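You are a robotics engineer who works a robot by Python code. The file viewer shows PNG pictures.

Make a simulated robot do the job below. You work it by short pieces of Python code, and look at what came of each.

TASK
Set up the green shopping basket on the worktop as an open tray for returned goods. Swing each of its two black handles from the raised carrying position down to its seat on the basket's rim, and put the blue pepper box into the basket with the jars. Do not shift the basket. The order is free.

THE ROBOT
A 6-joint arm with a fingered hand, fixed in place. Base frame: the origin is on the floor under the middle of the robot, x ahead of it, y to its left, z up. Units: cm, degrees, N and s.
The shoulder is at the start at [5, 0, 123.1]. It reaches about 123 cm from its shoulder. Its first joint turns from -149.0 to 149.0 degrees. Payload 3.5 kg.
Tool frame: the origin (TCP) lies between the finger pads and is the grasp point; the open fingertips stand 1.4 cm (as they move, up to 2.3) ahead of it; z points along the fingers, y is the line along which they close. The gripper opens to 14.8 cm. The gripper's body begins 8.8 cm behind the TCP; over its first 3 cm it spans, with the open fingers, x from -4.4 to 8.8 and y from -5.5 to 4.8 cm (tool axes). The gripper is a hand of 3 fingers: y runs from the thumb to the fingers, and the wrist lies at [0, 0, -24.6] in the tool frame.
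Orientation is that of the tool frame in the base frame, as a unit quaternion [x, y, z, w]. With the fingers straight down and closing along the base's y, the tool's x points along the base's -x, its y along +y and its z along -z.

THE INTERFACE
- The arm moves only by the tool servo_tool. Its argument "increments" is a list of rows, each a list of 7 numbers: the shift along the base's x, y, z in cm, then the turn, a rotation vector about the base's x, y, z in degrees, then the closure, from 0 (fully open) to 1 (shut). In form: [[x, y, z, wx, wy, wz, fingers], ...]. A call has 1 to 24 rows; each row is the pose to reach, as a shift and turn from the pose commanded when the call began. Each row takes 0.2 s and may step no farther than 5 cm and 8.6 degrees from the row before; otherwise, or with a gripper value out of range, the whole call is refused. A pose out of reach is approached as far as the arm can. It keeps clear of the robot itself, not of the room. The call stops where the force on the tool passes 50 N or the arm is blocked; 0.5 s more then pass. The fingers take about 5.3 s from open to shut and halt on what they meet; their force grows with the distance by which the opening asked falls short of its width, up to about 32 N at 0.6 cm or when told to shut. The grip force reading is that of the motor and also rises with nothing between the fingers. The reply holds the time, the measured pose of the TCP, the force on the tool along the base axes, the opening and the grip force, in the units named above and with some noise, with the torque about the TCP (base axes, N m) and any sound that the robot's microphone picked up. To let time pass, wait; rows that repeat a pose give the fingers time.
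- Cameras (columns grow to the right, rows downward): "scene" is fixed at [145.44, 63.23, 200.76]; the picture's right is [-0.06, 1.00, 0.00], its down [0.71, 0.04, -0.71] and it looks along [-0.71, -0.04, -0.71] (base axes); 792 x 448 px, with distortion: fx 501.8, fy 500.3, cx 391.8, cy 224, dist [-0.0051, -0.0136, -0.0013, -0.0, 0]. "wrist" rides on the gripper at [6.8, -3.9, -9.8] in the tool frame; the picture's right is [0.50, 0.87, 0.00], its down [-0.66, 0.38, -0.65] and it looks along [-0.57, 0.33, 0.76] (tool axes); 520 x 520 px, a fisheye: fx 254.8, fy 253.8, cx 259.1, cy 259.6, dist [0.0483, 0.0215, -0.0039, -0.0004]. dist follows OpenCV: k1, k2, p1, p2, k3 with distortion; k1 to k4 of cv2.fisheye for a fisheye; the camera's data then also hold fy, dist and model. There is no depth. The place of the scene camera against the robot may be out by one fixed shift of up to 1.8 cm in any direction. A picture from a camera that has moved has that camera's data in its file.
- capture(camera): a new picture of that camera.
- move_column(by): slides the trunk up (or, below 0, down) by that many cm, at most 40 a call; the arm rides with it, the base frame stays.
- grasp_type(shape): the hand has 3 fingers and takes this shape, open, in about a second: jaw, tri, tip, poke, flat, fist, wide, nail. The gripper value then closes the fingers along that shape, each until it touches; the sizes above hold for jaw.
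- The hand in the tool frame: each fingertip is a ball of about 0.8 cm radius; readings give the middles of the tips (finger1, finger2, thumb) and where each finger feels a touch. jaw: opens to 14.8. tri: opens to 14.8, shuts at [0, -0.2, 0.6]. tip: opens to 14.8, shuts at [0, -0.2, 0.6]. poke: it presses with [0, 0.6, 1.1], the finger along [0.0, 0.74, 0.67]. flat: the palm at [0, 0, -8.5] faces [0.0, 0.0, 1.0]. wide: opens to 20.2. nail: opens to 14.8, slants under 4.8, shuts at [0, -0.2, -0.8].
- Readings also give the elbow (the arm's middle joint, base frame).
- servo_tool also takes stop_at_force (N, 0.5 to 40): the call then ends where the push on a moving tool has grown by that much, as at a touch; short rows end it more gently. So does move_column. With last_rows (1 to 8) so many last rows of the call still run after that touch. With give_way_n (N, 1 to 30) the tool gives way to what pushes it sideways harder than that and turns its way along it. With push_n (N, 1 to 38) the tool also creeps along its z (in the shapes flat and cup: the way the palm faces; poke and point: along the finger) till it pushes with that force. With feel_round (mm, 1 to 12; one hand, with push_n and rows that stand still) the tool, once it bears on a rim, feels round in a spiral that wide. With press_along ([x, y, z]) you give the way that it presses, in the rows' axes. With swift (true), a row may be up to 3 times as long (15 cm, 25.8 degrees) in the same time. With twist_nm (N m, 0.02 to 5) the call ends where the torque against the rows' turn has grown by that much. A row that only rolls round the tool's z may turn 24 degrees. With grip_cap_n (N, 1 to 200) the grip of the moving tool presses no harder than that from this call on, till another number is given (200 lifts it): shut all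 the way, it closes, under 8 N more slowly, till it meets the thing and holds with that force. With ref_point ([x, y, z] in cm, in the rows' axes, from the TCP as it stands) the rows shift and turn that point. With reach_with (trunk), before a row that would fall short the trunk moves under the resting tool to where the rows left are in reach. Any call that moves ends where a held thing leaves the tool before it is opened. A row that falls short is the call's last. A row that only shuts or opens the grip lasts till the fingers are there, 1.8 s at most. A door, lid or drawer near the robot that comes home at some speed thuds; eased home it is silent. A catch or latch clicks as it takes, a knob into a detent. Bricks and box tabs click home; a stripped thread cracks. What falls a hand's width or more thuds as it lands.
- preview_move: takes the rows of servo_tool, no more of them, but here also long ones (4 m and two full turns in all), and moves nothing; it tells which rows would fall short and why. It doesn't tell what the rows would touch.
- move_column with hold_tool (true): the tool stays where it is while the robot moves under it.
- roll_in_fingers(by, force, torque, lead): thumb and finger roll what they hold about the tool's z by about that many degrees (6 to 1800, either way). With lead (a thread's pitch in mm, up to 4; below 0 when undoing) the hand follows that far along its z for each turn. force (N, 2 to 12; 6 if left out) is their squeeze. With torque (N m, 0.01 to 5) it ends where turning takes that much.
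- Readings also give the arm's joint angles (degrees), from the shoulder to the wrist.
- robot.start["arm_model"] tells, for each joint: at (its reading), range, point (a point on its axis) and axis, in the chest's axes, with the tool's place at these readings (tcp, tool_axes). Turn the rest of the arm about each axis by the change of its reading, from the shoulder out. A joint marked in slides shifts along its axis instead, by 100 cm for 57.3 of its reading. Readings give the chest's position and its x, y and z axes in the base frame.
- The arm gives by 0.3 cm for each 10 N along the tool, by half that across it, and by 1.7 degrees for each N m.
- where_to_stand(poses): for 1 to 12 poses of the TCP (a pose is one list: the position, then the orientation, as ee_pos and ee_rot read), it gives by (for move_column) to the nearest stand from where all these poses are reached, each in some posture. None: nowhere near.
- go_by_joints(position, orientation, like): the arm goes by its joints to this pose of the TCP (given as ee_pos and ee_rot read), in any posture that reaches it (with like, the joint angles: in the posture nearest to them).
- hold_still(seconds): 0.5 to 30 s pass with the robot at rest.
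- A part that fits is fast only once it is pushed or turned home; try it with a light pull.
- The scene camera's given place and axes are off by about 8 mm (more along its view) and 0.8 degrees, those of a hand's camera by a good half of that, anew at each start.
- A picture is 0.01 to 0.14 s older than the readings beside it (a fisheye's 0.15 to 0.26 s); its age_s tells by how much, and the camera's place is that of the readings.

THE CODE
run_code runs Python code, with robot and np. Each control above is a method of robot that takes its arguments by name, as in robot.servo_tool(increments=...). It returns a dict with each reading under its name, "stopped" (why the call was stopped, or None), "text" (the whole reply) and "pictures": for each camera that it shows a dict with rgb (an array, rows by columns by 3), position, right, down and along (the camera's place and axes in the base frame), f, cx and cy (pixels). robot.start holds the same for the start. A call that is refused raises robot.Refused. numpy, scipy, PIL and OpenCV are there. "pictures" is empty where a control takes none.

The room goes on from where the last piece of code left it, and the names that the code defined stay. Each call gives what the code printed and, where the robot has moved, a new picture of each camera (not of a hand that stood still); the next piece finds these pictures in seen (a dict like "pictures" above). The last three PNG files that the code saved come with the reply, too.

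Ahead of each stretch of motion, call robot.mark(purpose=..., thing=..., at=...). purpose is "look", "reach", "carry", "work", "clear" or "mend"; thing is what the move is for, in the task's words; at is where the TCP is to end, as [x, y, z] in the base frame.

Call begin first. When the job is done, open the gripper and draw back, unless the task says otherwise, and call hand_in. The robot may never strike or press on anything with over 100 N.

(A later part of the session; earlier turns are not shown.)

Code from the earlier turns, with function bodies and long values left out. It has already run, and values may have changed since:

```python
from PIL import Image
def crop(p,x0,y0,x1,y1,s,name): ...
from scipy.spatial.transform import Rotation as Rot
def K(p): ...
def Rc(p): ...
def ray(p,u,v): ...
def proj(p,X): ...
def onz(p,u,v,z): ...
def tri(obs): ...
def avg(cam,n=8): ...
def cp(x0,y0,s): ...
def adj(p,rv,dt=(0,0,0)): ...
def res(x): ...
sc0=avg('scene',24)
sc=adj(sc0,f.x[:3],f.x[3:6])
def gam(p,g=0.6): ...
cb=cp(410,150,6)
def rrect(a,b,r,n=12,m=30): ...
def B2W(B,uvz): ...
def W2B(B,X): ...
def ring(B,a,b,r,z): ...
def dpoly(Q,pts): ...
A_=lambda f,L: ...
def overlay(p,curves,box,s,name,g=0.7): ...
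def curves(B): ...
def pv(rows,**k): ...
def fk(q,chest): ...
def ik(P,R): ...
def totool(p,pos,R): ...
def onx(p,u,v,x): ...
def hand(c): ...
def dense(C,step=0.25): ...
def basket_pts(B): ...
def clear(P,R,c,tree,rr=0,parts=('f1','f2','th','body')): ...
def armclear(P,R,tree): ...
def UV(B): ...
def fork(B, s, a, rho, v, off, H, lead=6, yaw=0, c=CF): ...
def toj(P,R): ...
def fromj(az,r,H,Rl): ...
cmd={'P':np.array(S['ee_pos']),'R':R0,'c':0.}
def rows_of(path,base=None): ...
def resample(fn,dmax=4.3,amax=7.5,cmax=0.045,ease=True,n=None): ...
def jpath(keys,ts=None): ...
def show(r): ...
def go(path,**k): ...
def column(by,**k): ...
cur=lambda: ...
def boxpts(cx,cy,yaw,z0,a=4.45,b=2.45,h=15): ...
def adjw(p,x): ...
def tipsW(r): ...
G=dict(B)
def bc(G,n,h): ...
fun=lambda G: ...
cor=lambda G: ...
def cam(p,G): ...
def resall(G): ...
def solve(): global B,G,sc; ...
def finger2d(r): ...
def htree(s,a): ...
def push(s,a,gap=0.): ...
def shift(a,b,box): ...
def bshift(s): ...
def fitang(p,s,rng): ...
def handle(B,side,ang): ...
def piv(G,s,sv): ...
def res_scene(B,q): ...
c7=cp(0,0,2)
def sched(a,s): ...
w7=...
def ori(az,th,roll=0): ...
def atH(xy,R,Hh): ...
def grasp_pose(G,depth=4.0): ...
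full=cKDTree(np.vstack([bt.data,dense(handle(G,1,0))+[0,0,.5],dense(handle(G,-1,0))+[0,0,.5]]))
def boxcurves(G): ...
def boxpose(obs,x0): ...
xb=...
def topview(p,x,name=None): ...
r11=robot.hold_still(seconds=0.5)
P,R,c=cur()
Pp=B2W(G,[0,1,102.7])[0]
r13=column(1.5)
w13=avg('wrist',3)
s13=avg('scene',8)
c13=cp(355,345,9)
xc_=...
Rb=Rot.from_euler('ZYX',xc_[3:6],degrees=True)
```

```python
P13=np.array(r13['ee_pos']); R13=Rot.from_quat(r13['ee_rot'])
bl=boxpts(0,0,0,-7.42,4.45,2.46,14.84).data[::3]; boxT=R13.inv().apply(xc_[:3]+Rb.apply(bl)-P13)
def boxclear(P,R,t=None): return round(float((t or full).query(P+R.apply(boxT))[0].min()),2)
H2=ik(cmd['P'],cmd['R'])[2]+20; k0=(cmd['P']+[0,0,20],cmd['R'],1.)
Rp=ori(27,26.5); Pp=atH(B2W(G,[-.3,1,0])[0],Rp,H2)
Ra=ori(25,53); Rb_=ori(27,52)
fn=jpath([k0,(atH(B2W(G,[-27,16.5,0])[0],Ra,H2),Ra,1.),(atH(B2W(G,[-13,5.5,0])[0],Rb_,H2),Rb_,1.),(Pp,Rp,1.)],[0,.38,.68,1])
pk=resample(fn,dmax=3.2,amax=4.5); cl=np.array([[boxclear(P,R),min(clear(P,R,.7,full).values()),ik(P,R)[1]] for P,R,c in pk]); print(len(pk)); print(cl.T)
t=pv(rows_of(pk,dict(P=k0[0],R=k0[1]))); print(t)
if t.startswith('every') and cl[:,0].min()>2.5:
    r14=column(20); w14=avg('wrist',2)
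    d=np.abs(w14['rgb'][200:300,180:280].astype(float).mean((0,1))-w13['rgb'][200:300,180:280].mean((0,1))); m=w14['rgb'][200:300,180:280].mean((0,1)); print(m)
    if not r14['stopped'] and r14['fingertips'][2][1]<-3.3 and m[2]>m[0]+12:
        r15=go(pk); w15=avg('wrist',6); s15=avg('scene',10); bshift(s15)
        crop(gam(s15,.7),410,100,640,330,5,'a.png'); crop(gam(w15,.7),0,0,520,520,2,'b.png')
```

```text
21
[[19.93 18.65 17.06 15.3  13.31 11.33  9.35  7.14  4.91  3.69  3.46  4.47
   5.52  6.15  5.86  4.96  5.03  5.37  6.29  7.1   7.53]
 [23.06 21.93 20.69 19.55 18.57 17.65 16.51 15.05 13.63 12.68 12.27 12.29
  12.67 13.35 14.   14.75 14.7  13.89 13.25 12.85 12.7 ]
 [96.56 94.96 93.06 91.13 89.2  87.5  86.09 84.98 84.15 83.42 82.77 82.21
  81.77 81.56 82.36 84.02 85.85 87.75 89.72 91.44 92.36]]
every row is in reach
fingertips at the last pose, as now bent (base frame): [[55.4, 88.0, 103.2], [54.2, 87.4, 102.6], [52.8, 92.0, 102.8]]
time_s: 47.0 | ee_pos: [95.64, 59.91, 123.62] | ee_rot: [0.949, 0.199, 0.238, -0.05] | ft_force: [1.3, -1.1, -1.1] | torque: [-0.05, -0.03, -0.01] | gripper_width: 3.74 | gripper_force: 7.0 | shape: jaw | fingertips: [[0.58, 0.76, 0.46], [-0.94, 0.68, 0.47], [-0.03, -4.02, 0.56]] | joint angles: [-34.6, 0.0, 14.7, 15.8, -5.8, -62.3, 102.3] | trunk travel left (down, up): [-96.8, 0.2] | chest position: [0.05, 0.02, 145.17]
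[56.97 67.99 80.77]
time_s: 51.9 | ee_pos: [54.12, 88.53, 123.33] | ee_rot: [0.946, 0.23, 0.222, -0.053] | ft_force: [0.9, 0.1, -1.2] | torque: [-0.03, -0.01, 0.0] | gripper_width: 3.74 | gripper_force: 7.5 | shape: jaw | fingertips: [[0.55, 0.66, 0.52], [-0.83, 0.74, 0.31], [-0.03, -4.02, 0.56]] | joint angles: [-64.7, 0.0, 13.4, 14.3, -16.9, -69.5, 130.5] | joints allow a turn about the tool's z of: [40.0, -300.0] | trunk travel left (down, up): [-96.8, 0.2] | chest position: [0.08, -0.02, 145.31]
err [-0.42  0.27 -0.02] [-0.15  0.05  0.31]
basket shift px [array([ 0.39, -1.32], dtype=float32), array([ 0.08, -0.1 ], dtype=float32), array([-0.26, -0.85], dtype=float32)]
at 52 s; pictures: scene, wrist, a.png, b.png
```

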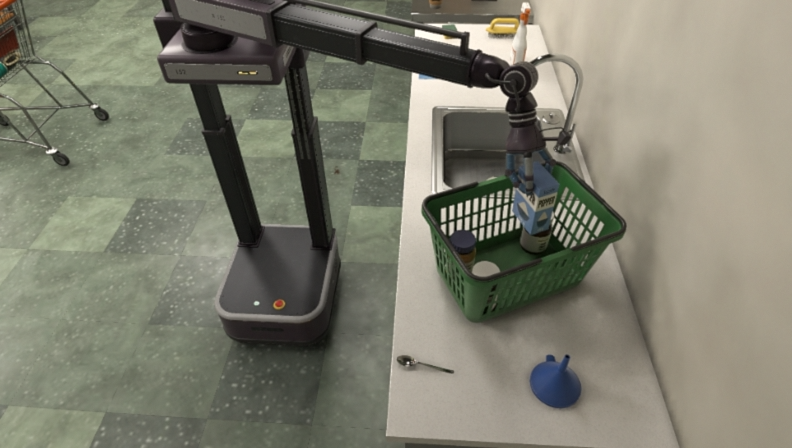

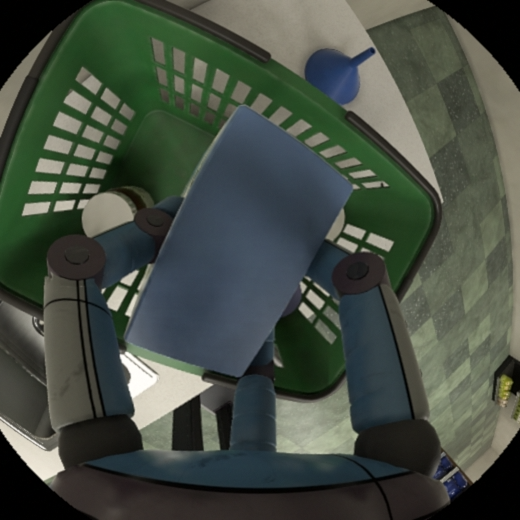

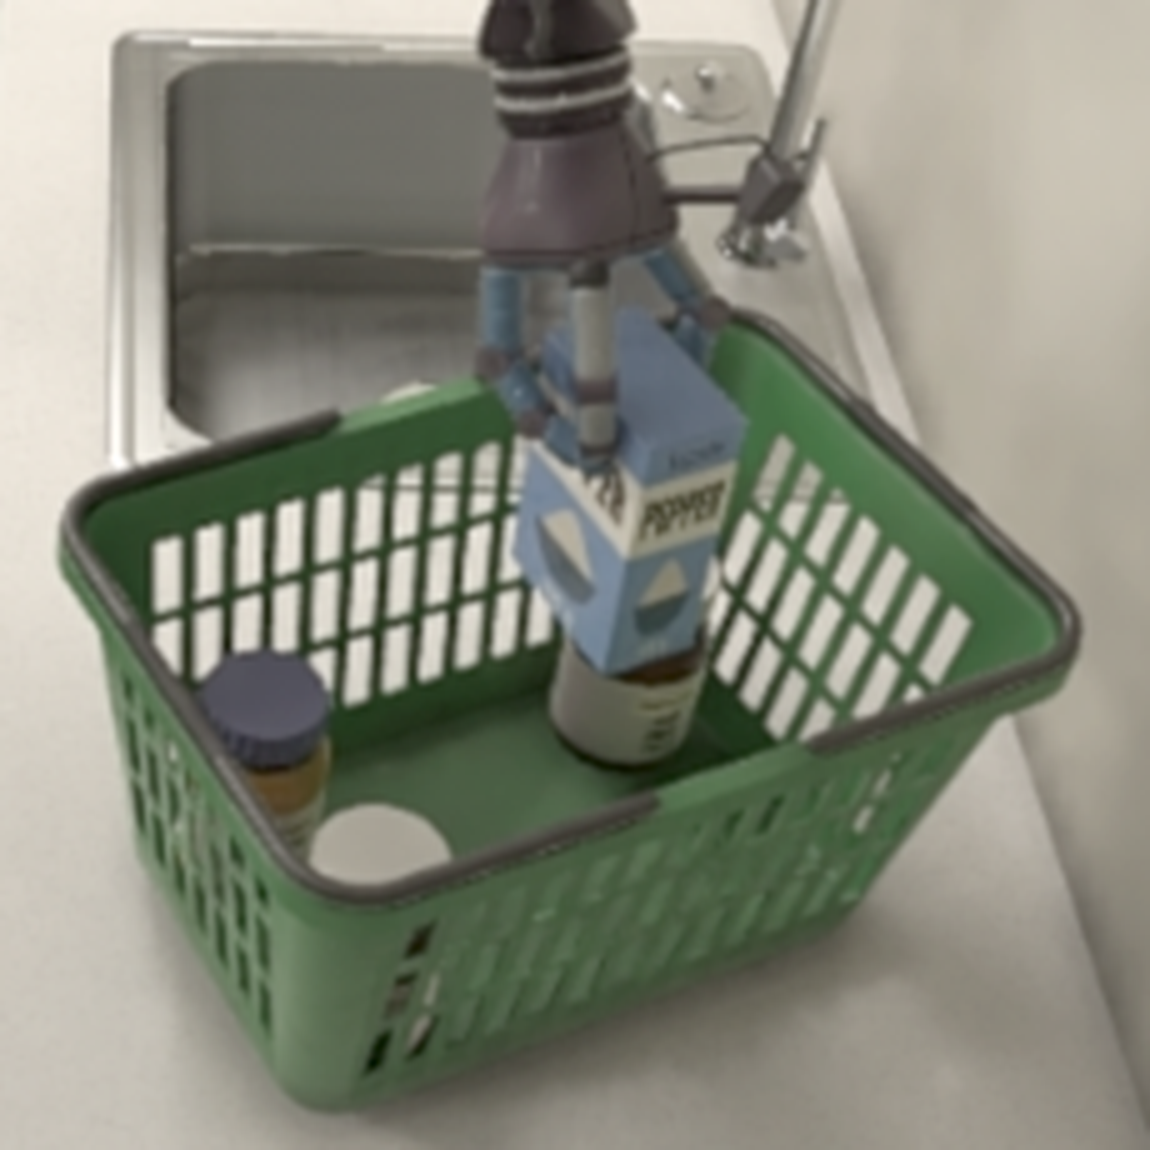

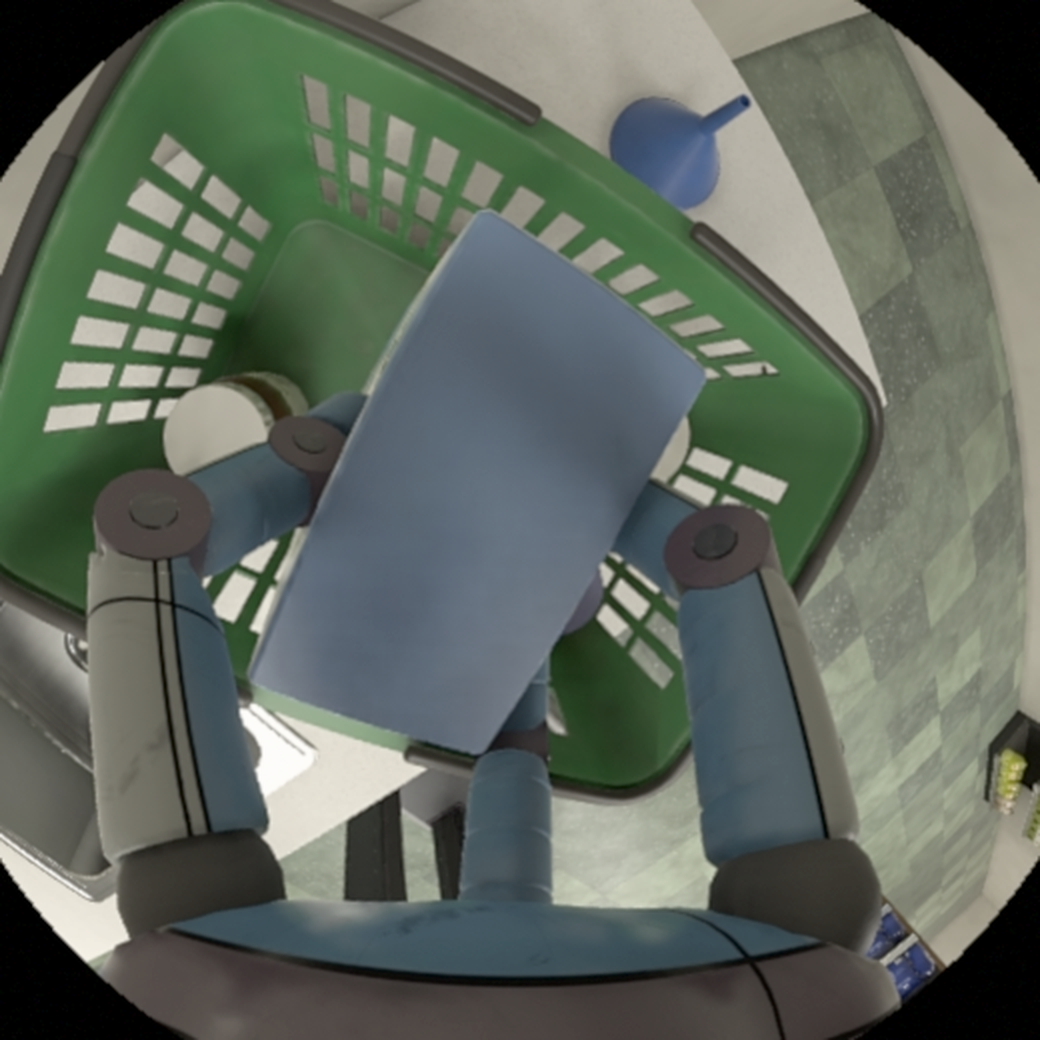

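```python
c15=cp(410,100,5)
xd=boxpose([(w15,n,14.84,c7(*o),2) for n,o in zip('ABCD',[(482,756),(249,680),(483,208),(708,375)])]+[(s15,n,h,c15(*o),.7) for n,h,o in[('D',0,(607,675)),('C',0,(692,646)),('A',0,(514,553)),('D',7.89,(628,560)),('C',7.89,(719,532)),('C',14.84,(747,422)),('B',14.84,(641,310)),('D',12.59,(644,486))]],[54,89,119,23,0,0])
Rd=Rot.from_euler('ZYX',xd[3:6],degrees=True); print('bottom',W2B(G,xd[:3]+Rd.apply([[a*4.45,b*2.46,-7.42] for a in(-1,1) for b in(-1,1)])))
print('tips in box',Rd.inv().apply(tipsW(r15)-xd[:3]))
print('dark lid',W2B(G,tri([(sc,*cb(787,378)),(cam(w15,G),*c7(215,436))])[0]))
J=[W2B(G,onz(sc,*cb(X,Y),z))[0] for (X,Y),z in[((787,378),103.5),((318,535),104.3),((457,718),103.5)]]; print(J)
th=np.linspace(0,6.29,40)
jc=[B2W(G,np.c_[j[0]+r*np.cos(th),j[1]+r*np.sin(th),th*0+j[2]]) for j,r in zip(J,(3.5,3.3,3.5))]
overlay(cam(w15,G),jc,(0,0,520,520),2,'a.png')
```

```text
[ 53.62  90.24 119.58  23.97   1.41   3.93] [-0.56  0.42 -1.18  1.69  0.28  0.5   0.43 -0.19 -0.57  0.71  0.54  0.15
 -0.68  0.92  0.32  1.55  0.93  0.53  0.76  0.79  0.05 -1.29  0.19  2.03]
bottom [[  0.06  -3.67 112.12]
 [  4.97  -3.53 112.45]
 [ -0.17   5.23 111.9 ]
 [  4.73   5.37 112.23]]
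tips in box [[ 0.44 -2.14  3.7 ]
 [-0.87 -2.33  3.26]
 [-0.33  2.47  3.06]]
dark lid [[ 11.7   -5.35 105.62]]
[array([ 13.14,  -7.26, 103.5 ]), array([-11.87,  -6.11, 104.3 ]), array([-11.04,   4.72, 103.5 ])]
at 52 s; pictures: a.png
```

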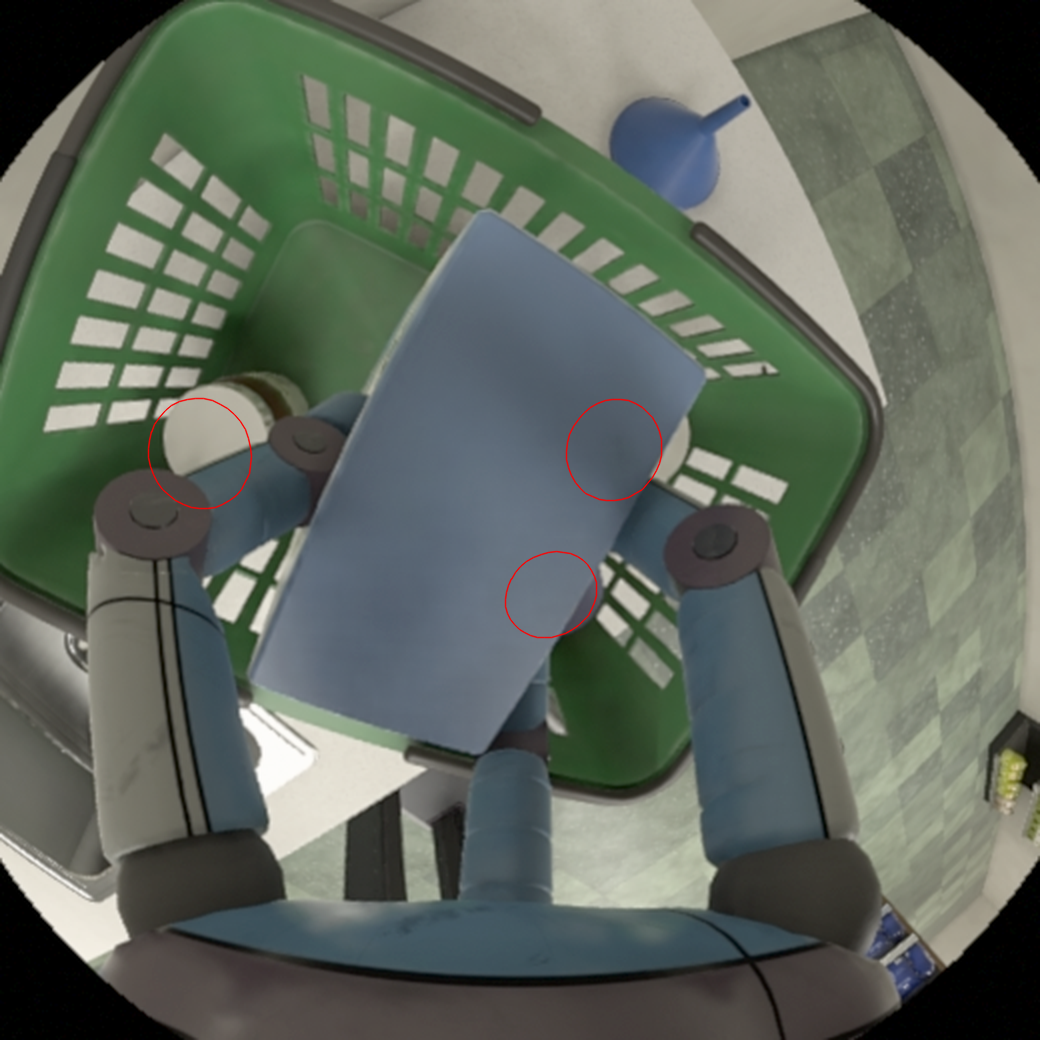

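```python
Pe=cmd['P']+[0,0,-21]; print(clear(Pe,cmd['R'],.3,full),armclear(Pe,cmd['R'],full))
r16=column(-18.2)
if not r16['stopped']:
    r17=column(-2.8,stop_at_force=2)
w17=avg('wrist',4); s17=avg('scene',10); bshift(s17)
crop(gam(s17,.7),410,130,640,330,5,'a.png')
```

```text
{'f1': 5.73, 'f2': 5.3, 'th': 8.9, 'body': 3.23} 3.2
time_s: 54.5 | ee_pos: [54.11, 88.48, 105.15] | ee_rot: [0.945, 0.231, 0.224, -0.053] | ft_force: [0.6, 0.0, -1.5] | torque: [-0.05, 0.0, 0.01] | gripper_width: 3.72 | gripper_force: 7.3 | shape: jaw | fingertips: [[0.55, 0.66, 0.52], [-0.72, 0.65, 0.26], [-0.03, -4.02, 0.56]] | joint angles: [-64.7, 0.0, 13.4, 14.3, -17.0, -69.4, 130.5] | trunk travel left (down, up): [-78.6, 18.4] | chest position: [-0.06, 0.06, 127.2]
time_s: 56.8 | ee_pos: [54.2, 88.47, 103.03] | ee_rot: [0.946, 0.23, 0.224, -0.053] | ft_force: [-0.1, 0.1, 0.0] | torque: [0.0, -0.01, -0.01] | gripper_width: 3.72 | gripper_force: 7.2 | shape: jaw | fingertips: [[0.55, 0.66, 0.52], [-0.72, 0.65, 0.26], [-0.03, -4.02, 0.56]] | joint angles: [-64.7, 0.0, 13.4, 14.3, -16.9, -69.3, 130.5] | trunk travel left (down, up): [-76.3, 20.7] | chest position: [-0.01, 0.08, 124.74] | stopped: the force on the tool changed by as much as was asked; the commanded pose is now the measured one
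STOPPED the force on the tool changed by as much as was asked; the commanded pose is now the measured one
basket shift px [array([ 0.46, -1.19], dtype=float32), array([ 0.06, -0.08], dtype=float32), array([-0.2 , -0.77], dtype=float32)]
at 57 s; pictures: scene, wrist, a.png
```

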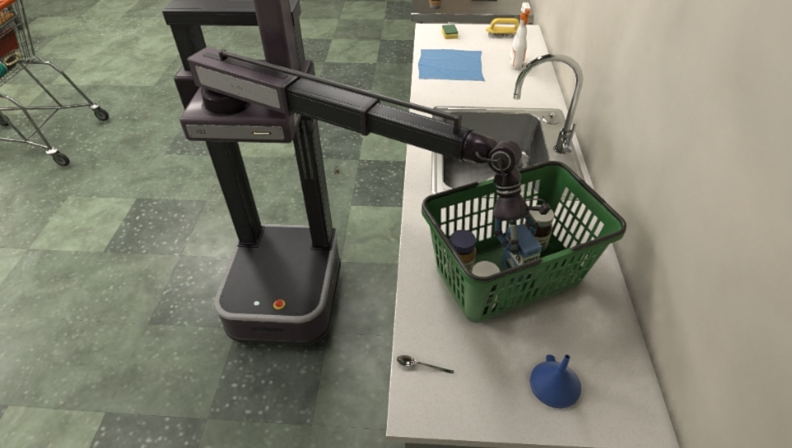

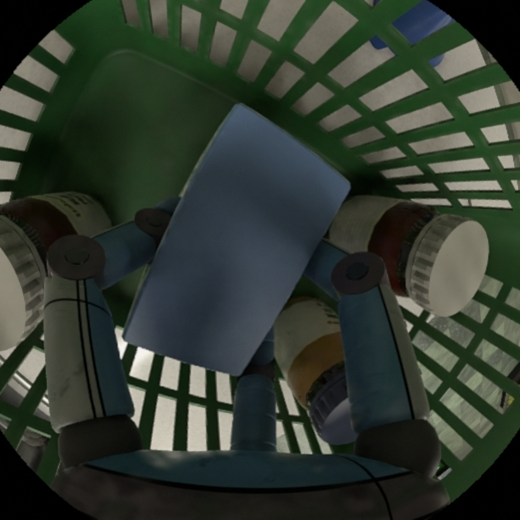

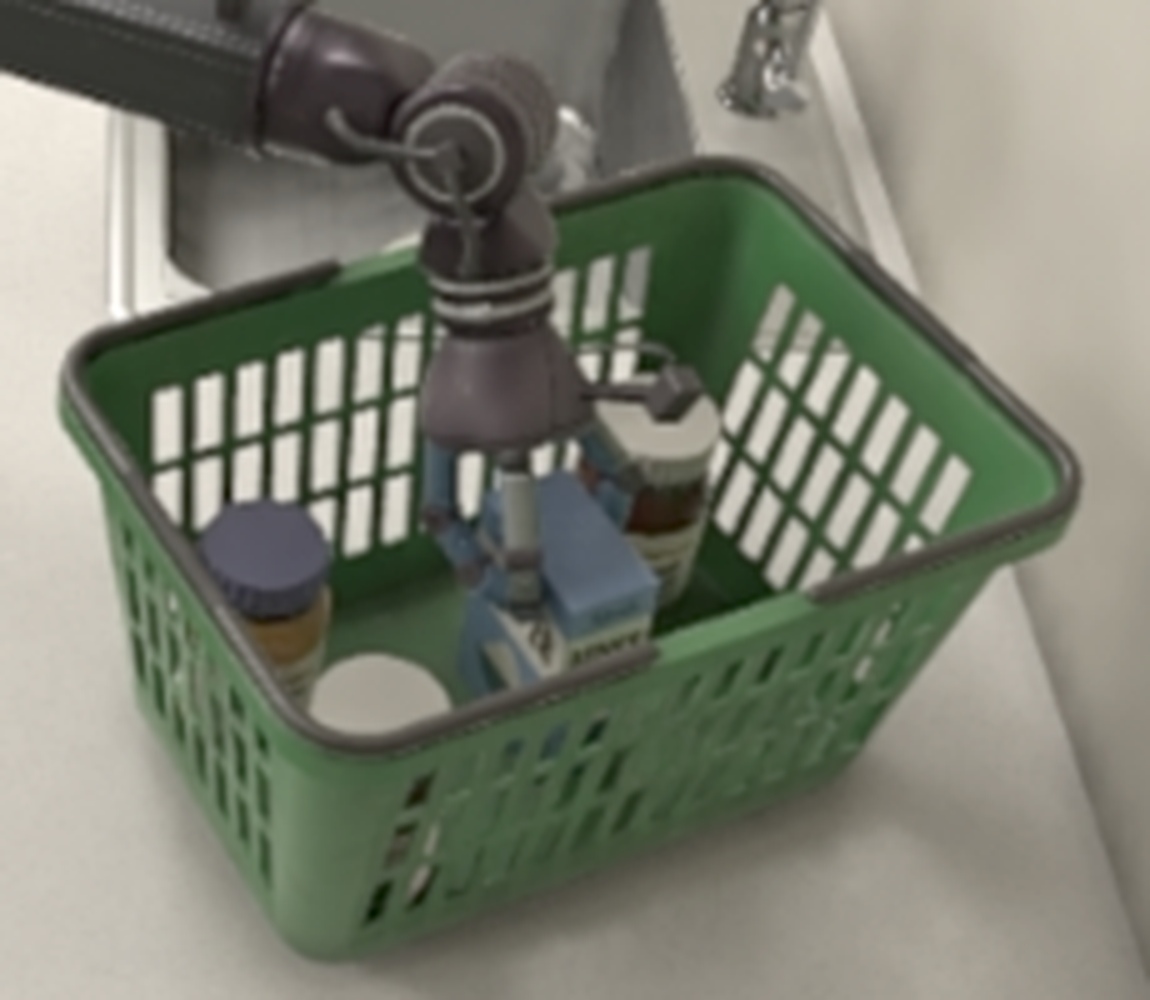

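```python
Rend=ori(45,50); Hend=ik(cmd['P'],cmd['R'])[2]+17; Pend=atH(np.array([47.,52.]),Rend,Hend)
robot.mark(purpose='clear',thing='blue pepper box',at=[float(v) for v in Pend])
P,R,c=cur()
r18=go([(P,R,.5),(P,R,.18)]); w18=avg('wrist',4); s18=avg('scene',10)
crop(gam(s18,.7),410,130,640,330,4,'a.png'); crop(gam(w18,.6),0,0,520,520,2,'b.png')
```

```text
time_s: 58.9 | ee_pos: [54.22, 88.46, 103.02] | ee_rot: [0.946, 0.23, 0.224, -0.052] | ft_force: [0.0, -0.6, 0.5] | mean force: [-0.11, -0.04, -0.03] | torque: [0.01, 0.01, 0.0] | gripper_width: 12.03 | gripper_force: 0.1 | shape: jaw | fingertips: [[5.94, 3.41, 0.6], [-5.93, 3.43, 0.57], [-0.02, -6.88, 0.53]] | joint angles: [-64.7, 0.0, 13.4, 14.3, -16.9, -69.4, 130.5] | joints allow a turn about the tool's z of: [40.0, -300.0] | trunk travel left (down, up): [-76.3, 20.7] | chest position: [-0.03, 0.07, 124.73]
err [-0.32  0.2  -0.01] [-0.2  -0.19  0.27]
at 59 s; pictures: scene, wrist, a.png, b.png
```

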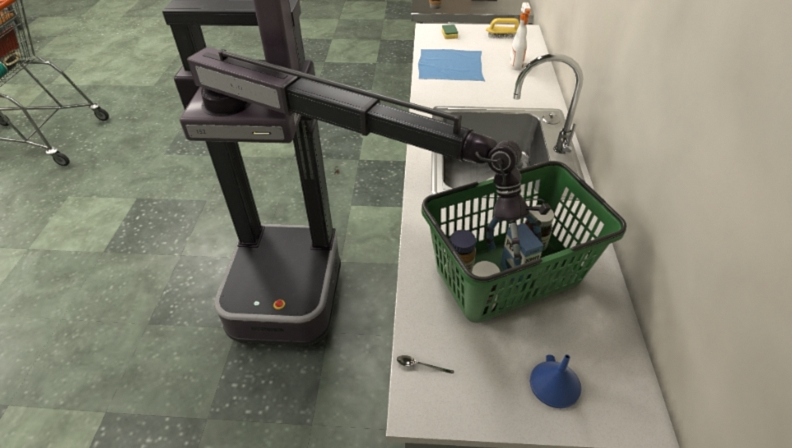

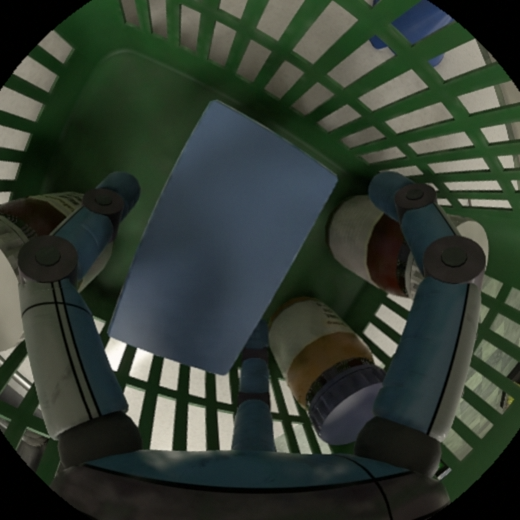

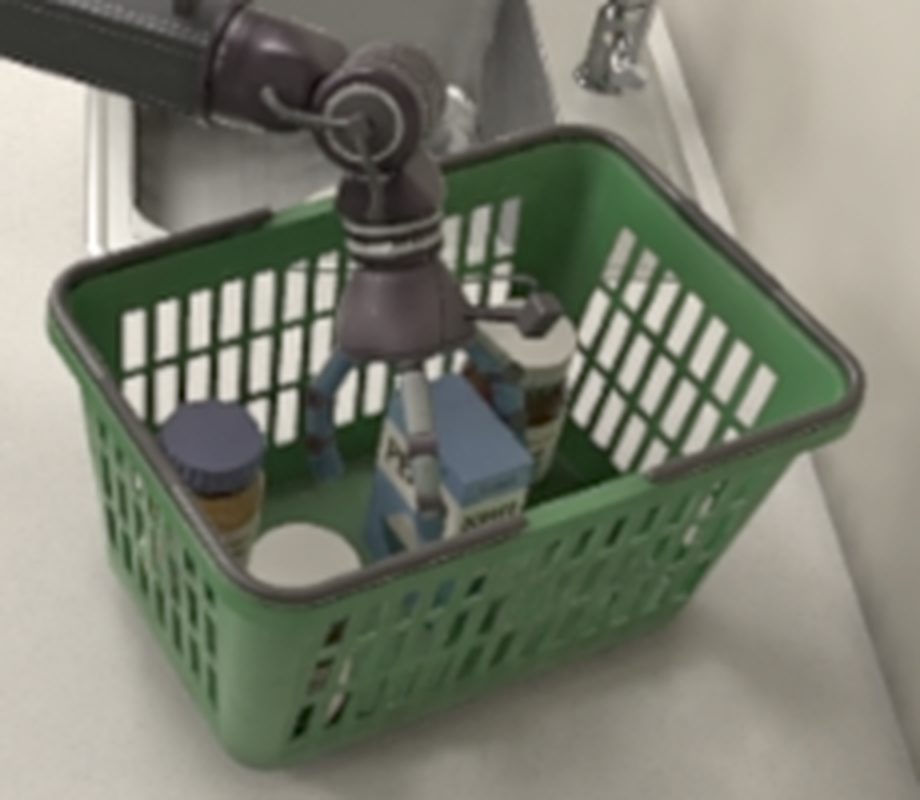

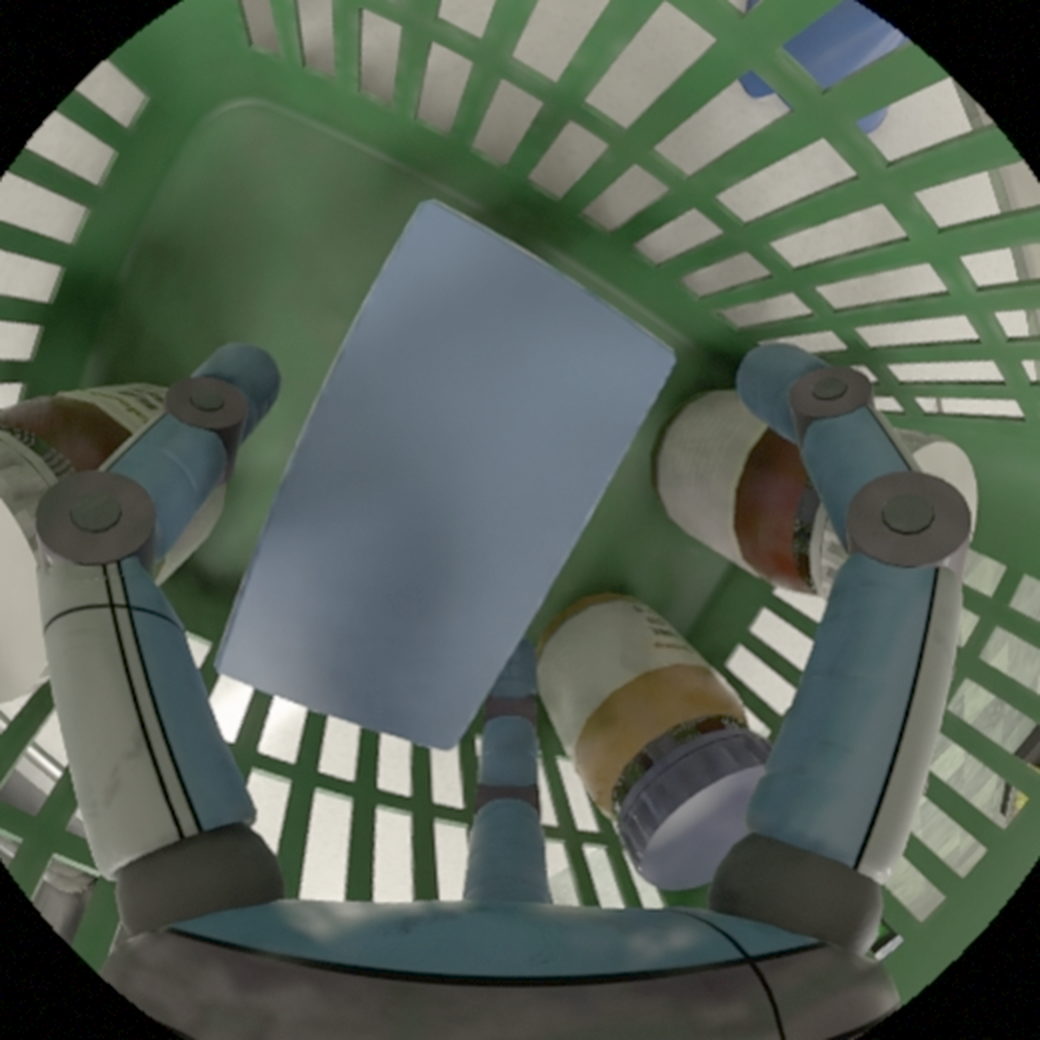

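```python
k0=(cmd['P']+[0,0,17],cmd['R'],cmd['c']); Rm=ori(34,46)
Pend=atH(np.array([42.,60.]),Rend,Hend)
pz=resample(jpath([k0,(atH(np.array([50.,79.]),Rm,Hend),Rm,.08),(Pend,Rend,0.)],[0,.4,1]),dmax=3.8,amax=6)
cl=[min(clear(P,R,c,full).values()) for P,R,c in pz]; print(cl)
t=pv(rows_of(pz,dict(P=k0[0],R=k0[1]))); print(t)
robot.mark(purpose='clear',thing='blue pepper box',at=[float(v) for v in Pend])
r19=column(17); w19=avg('wrist',4)
if not r19['stopped'] and min(cl)>3 and t.startswith('every'):
    r20=go(pz)
w20=avg('wrist',6); s20=avg('scene',16)
print('basket',[shift(sc0,s20,b) for b in[(450,290,500,328),(520,275,580,305),(440,200,500,225)]],'spoon',shift(sc0,s20,(420,358,460,380)),'funnel',shift(sc0,s20,(525,350,590,412)),'blue jar',shift(sc0,s20,(455,228,480,258)),'dark jar',shift(sc0,s20,(530,203,557,222)))
crop(gam(s20,.7),410,130,640,330,5,'a.png'); crop(gam(w19,.7),0,0,520,520,2,'b.png'); crop(gam(w20,.7),0,0,520,520,2,'c.png')
```

```text
[8.83, 8.12, 7.27, 6.14, 4.77, 4.26, 4.86, 6.56, 9.14, 11.67, 13.0]
every row is in reach
fingertips at the last pose, as now bent (base frame): [[47.1, 60.8, 113.2], [41.8, 55.4, 104.1], [37.1, 65.4, 108.6]]
time_s: 61.5 | ee_pos: [54.24, 88.48, 119.87] | ee_rot: [0.946, 0.229, 0.223, -0.054] | ft_force: [0.3, -0.2, 0.1] | torque: [-0.01, 0.01, -0.01] | gripper_width: 12.03 | gripper_force: 0.0 | shape: jaw | fingertips: [[5.94, 3.41, 0.6], [-5.93, 3.43, 0.57], [-0.02, -6.88, 0.53]] | joint angles: [-64.7, 0.0, 13.4, 14.3, -16.9, -69.3, 130.5] | trunk travel left (down, up): [-93.3, 3.7] | chest position: [-0.06, 0.05, 141.8]
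time_s: 64.1 | ee_pos: [41.83, 60.16, 126.05] | ee_rot: [0.836, 0.349, 0.392, -0.16] | ft_force: [0.1, -0.2, 0.7] | torque: [-0.04, -0.01, -0.03] | gripper_width: 14.65 | gripper_force: 0.1 | shape: jaw | fingertips: [[7.11, 4.08, 0.58], [-7.1, 4.15, 0.63], [0.01, -8.17, 0.6]] | joint angles: [-63.4, 0.0, 1.9, 2.8, -20.7, -43.3, 116.9] | joints allow a turn about the tool's z of: [50.0, -290.0] | trunk travel left (down, up): [-93.3, 3.7] | chest position: [-0.05, 0.04, 141.8]
err [-0.17  0.16 -0.18] [-0.18 -0.32  0.15]
basket [array([ 0.16, -0.35], dtype=float32), array([-2.44,  1.04], dtype=float32), array([-0.01, -0.03], dtype=float32)] spoon [-0.07 -0.04] funnel [ 0.15 -0.06] blue jar [-0.05  0.12] dark jar [-0.01 -0.03]
at 64 s; pictures: scene, wrist, a.png, b.png, c.png
```

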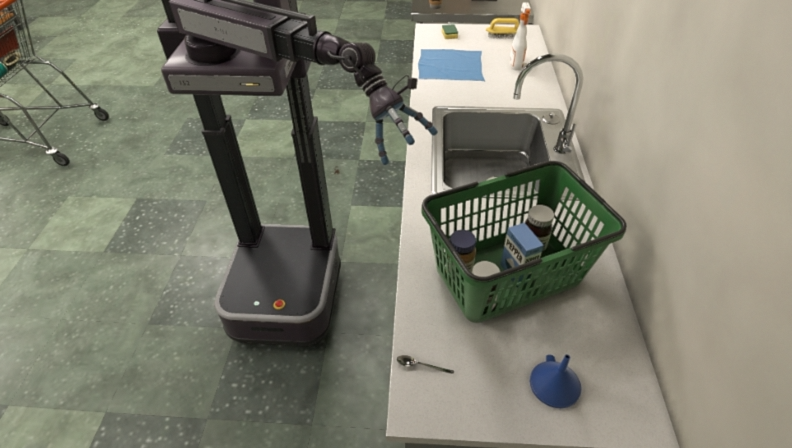

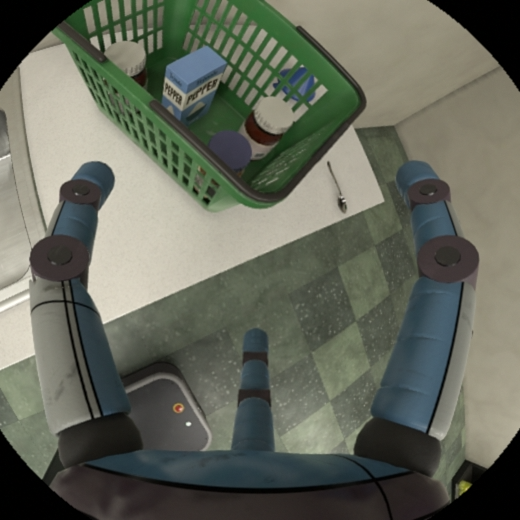

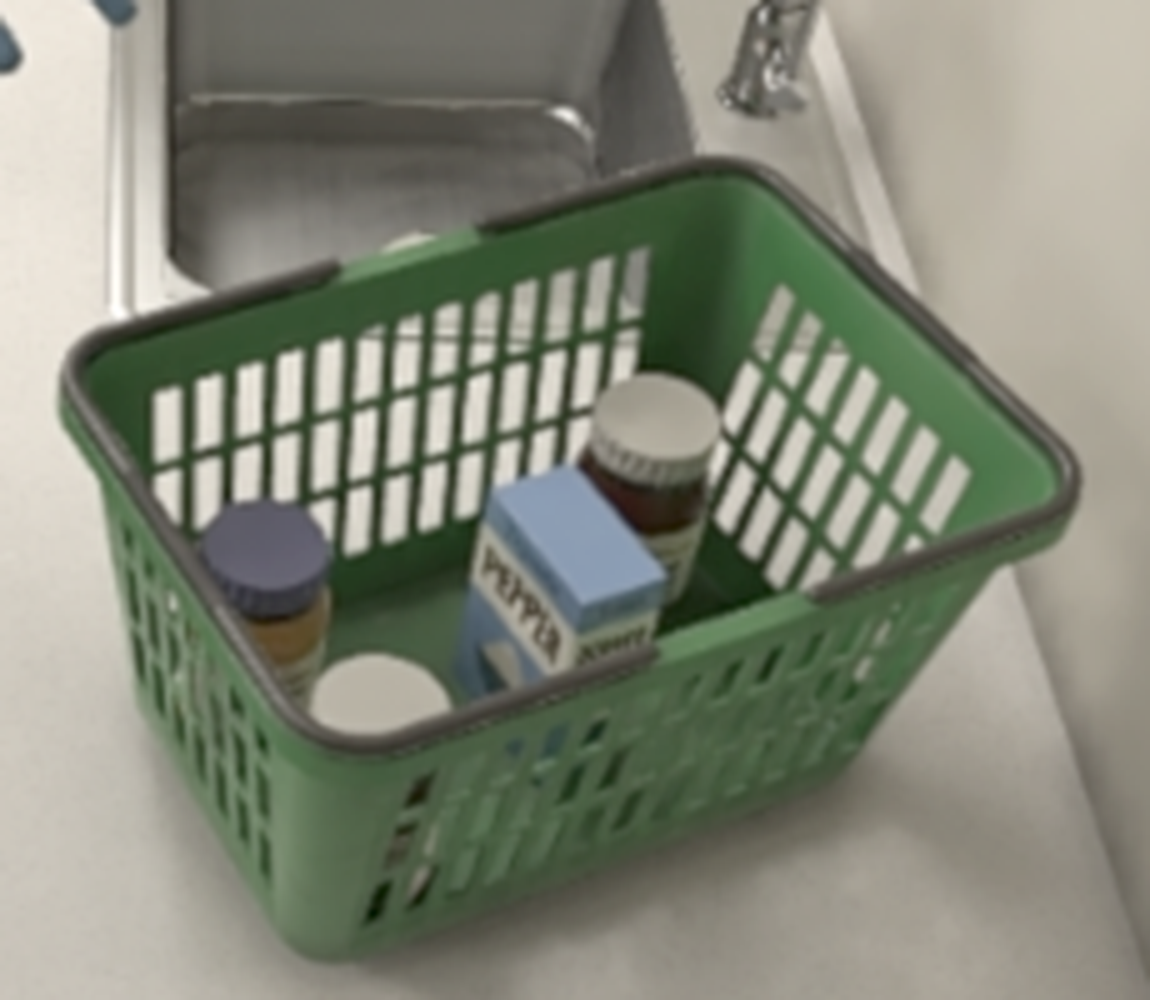

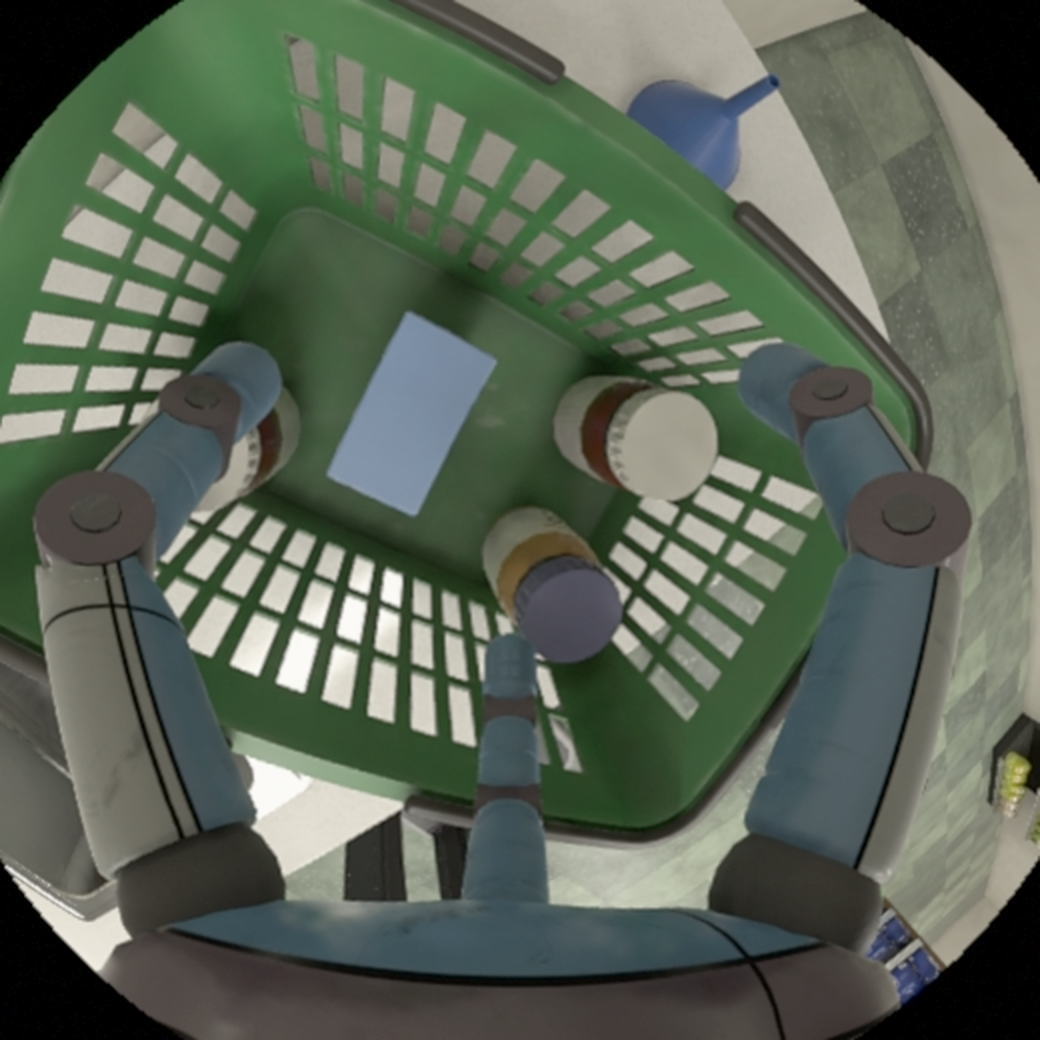

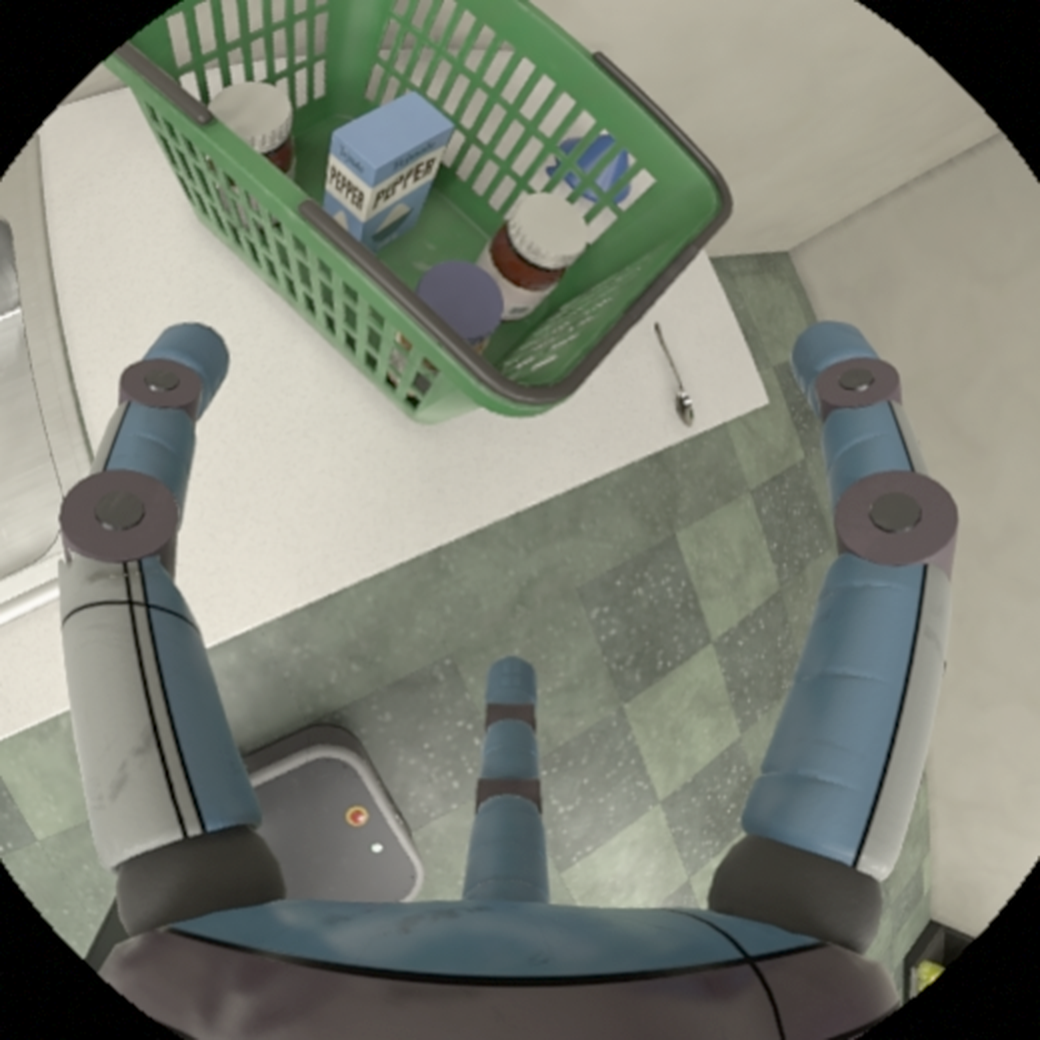

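```python
print([shift(sc0,s20,b) for b in[(440,200,500,225),(500,185,538,203),(584,205,606,240),(440,255,466,300)]])
Image.fromarray(np.hstack([gam(sc0,.7)[150:330,410:640],gam(s20,.7)[150:330,410:640]])).resize((1610,630),Image.LANCZOS).save('a.png')
crop(gam(w7,.7),280,90,420,230,7,'b.png')
```

```text
[array([-0.01, -0.03], dtype=float32), array([-0.01, -0.01], dtype=float32), array([-0.02, -0.02], dtype=float32), array([0.03, 0.21], dtype=float32)]
at 64 s; pictures: a.png, b.png
```

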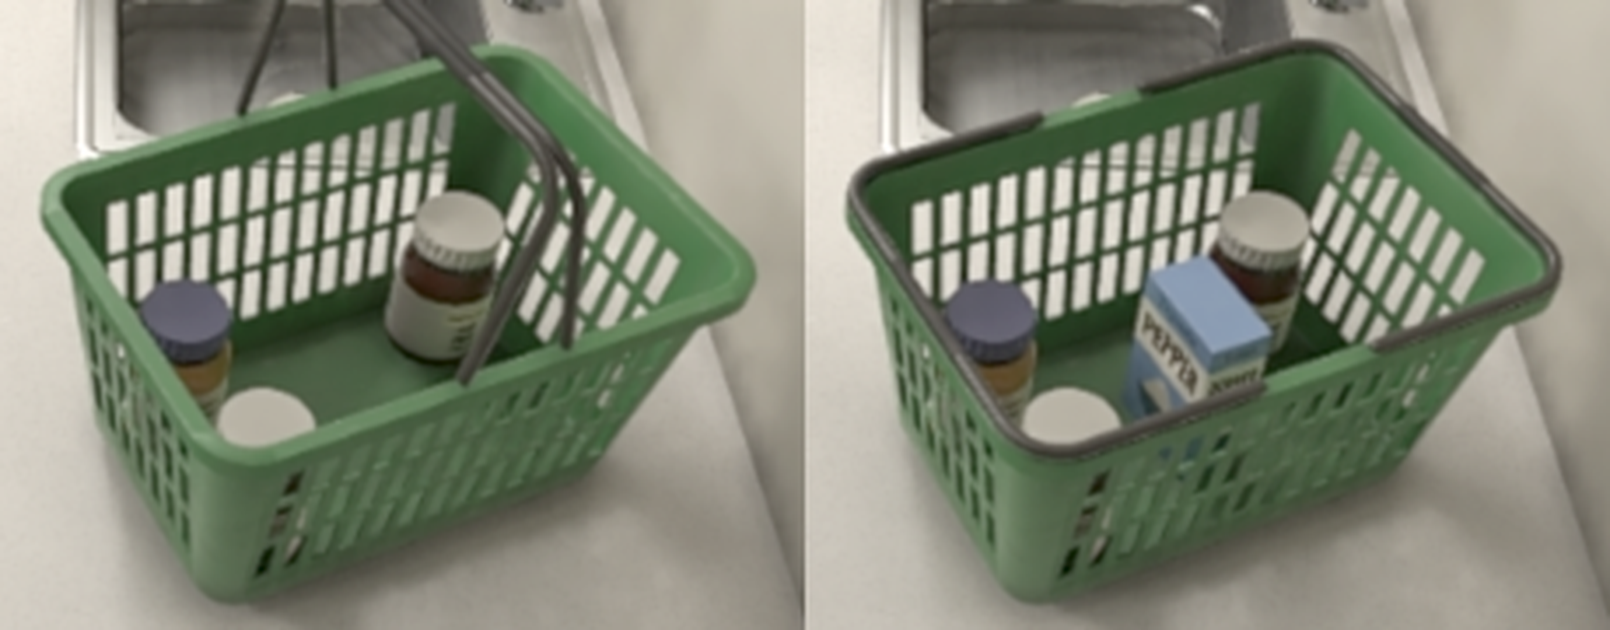

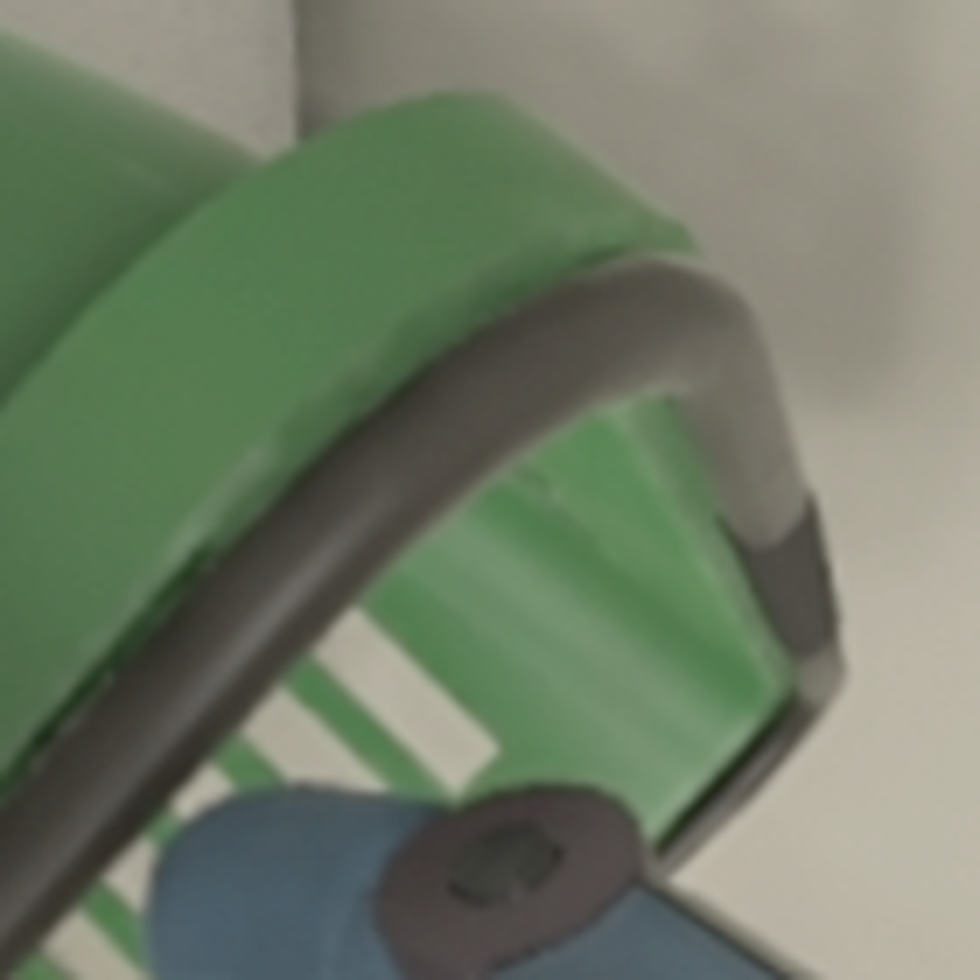

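Request:
hand_in()

```text
Handed in.
```

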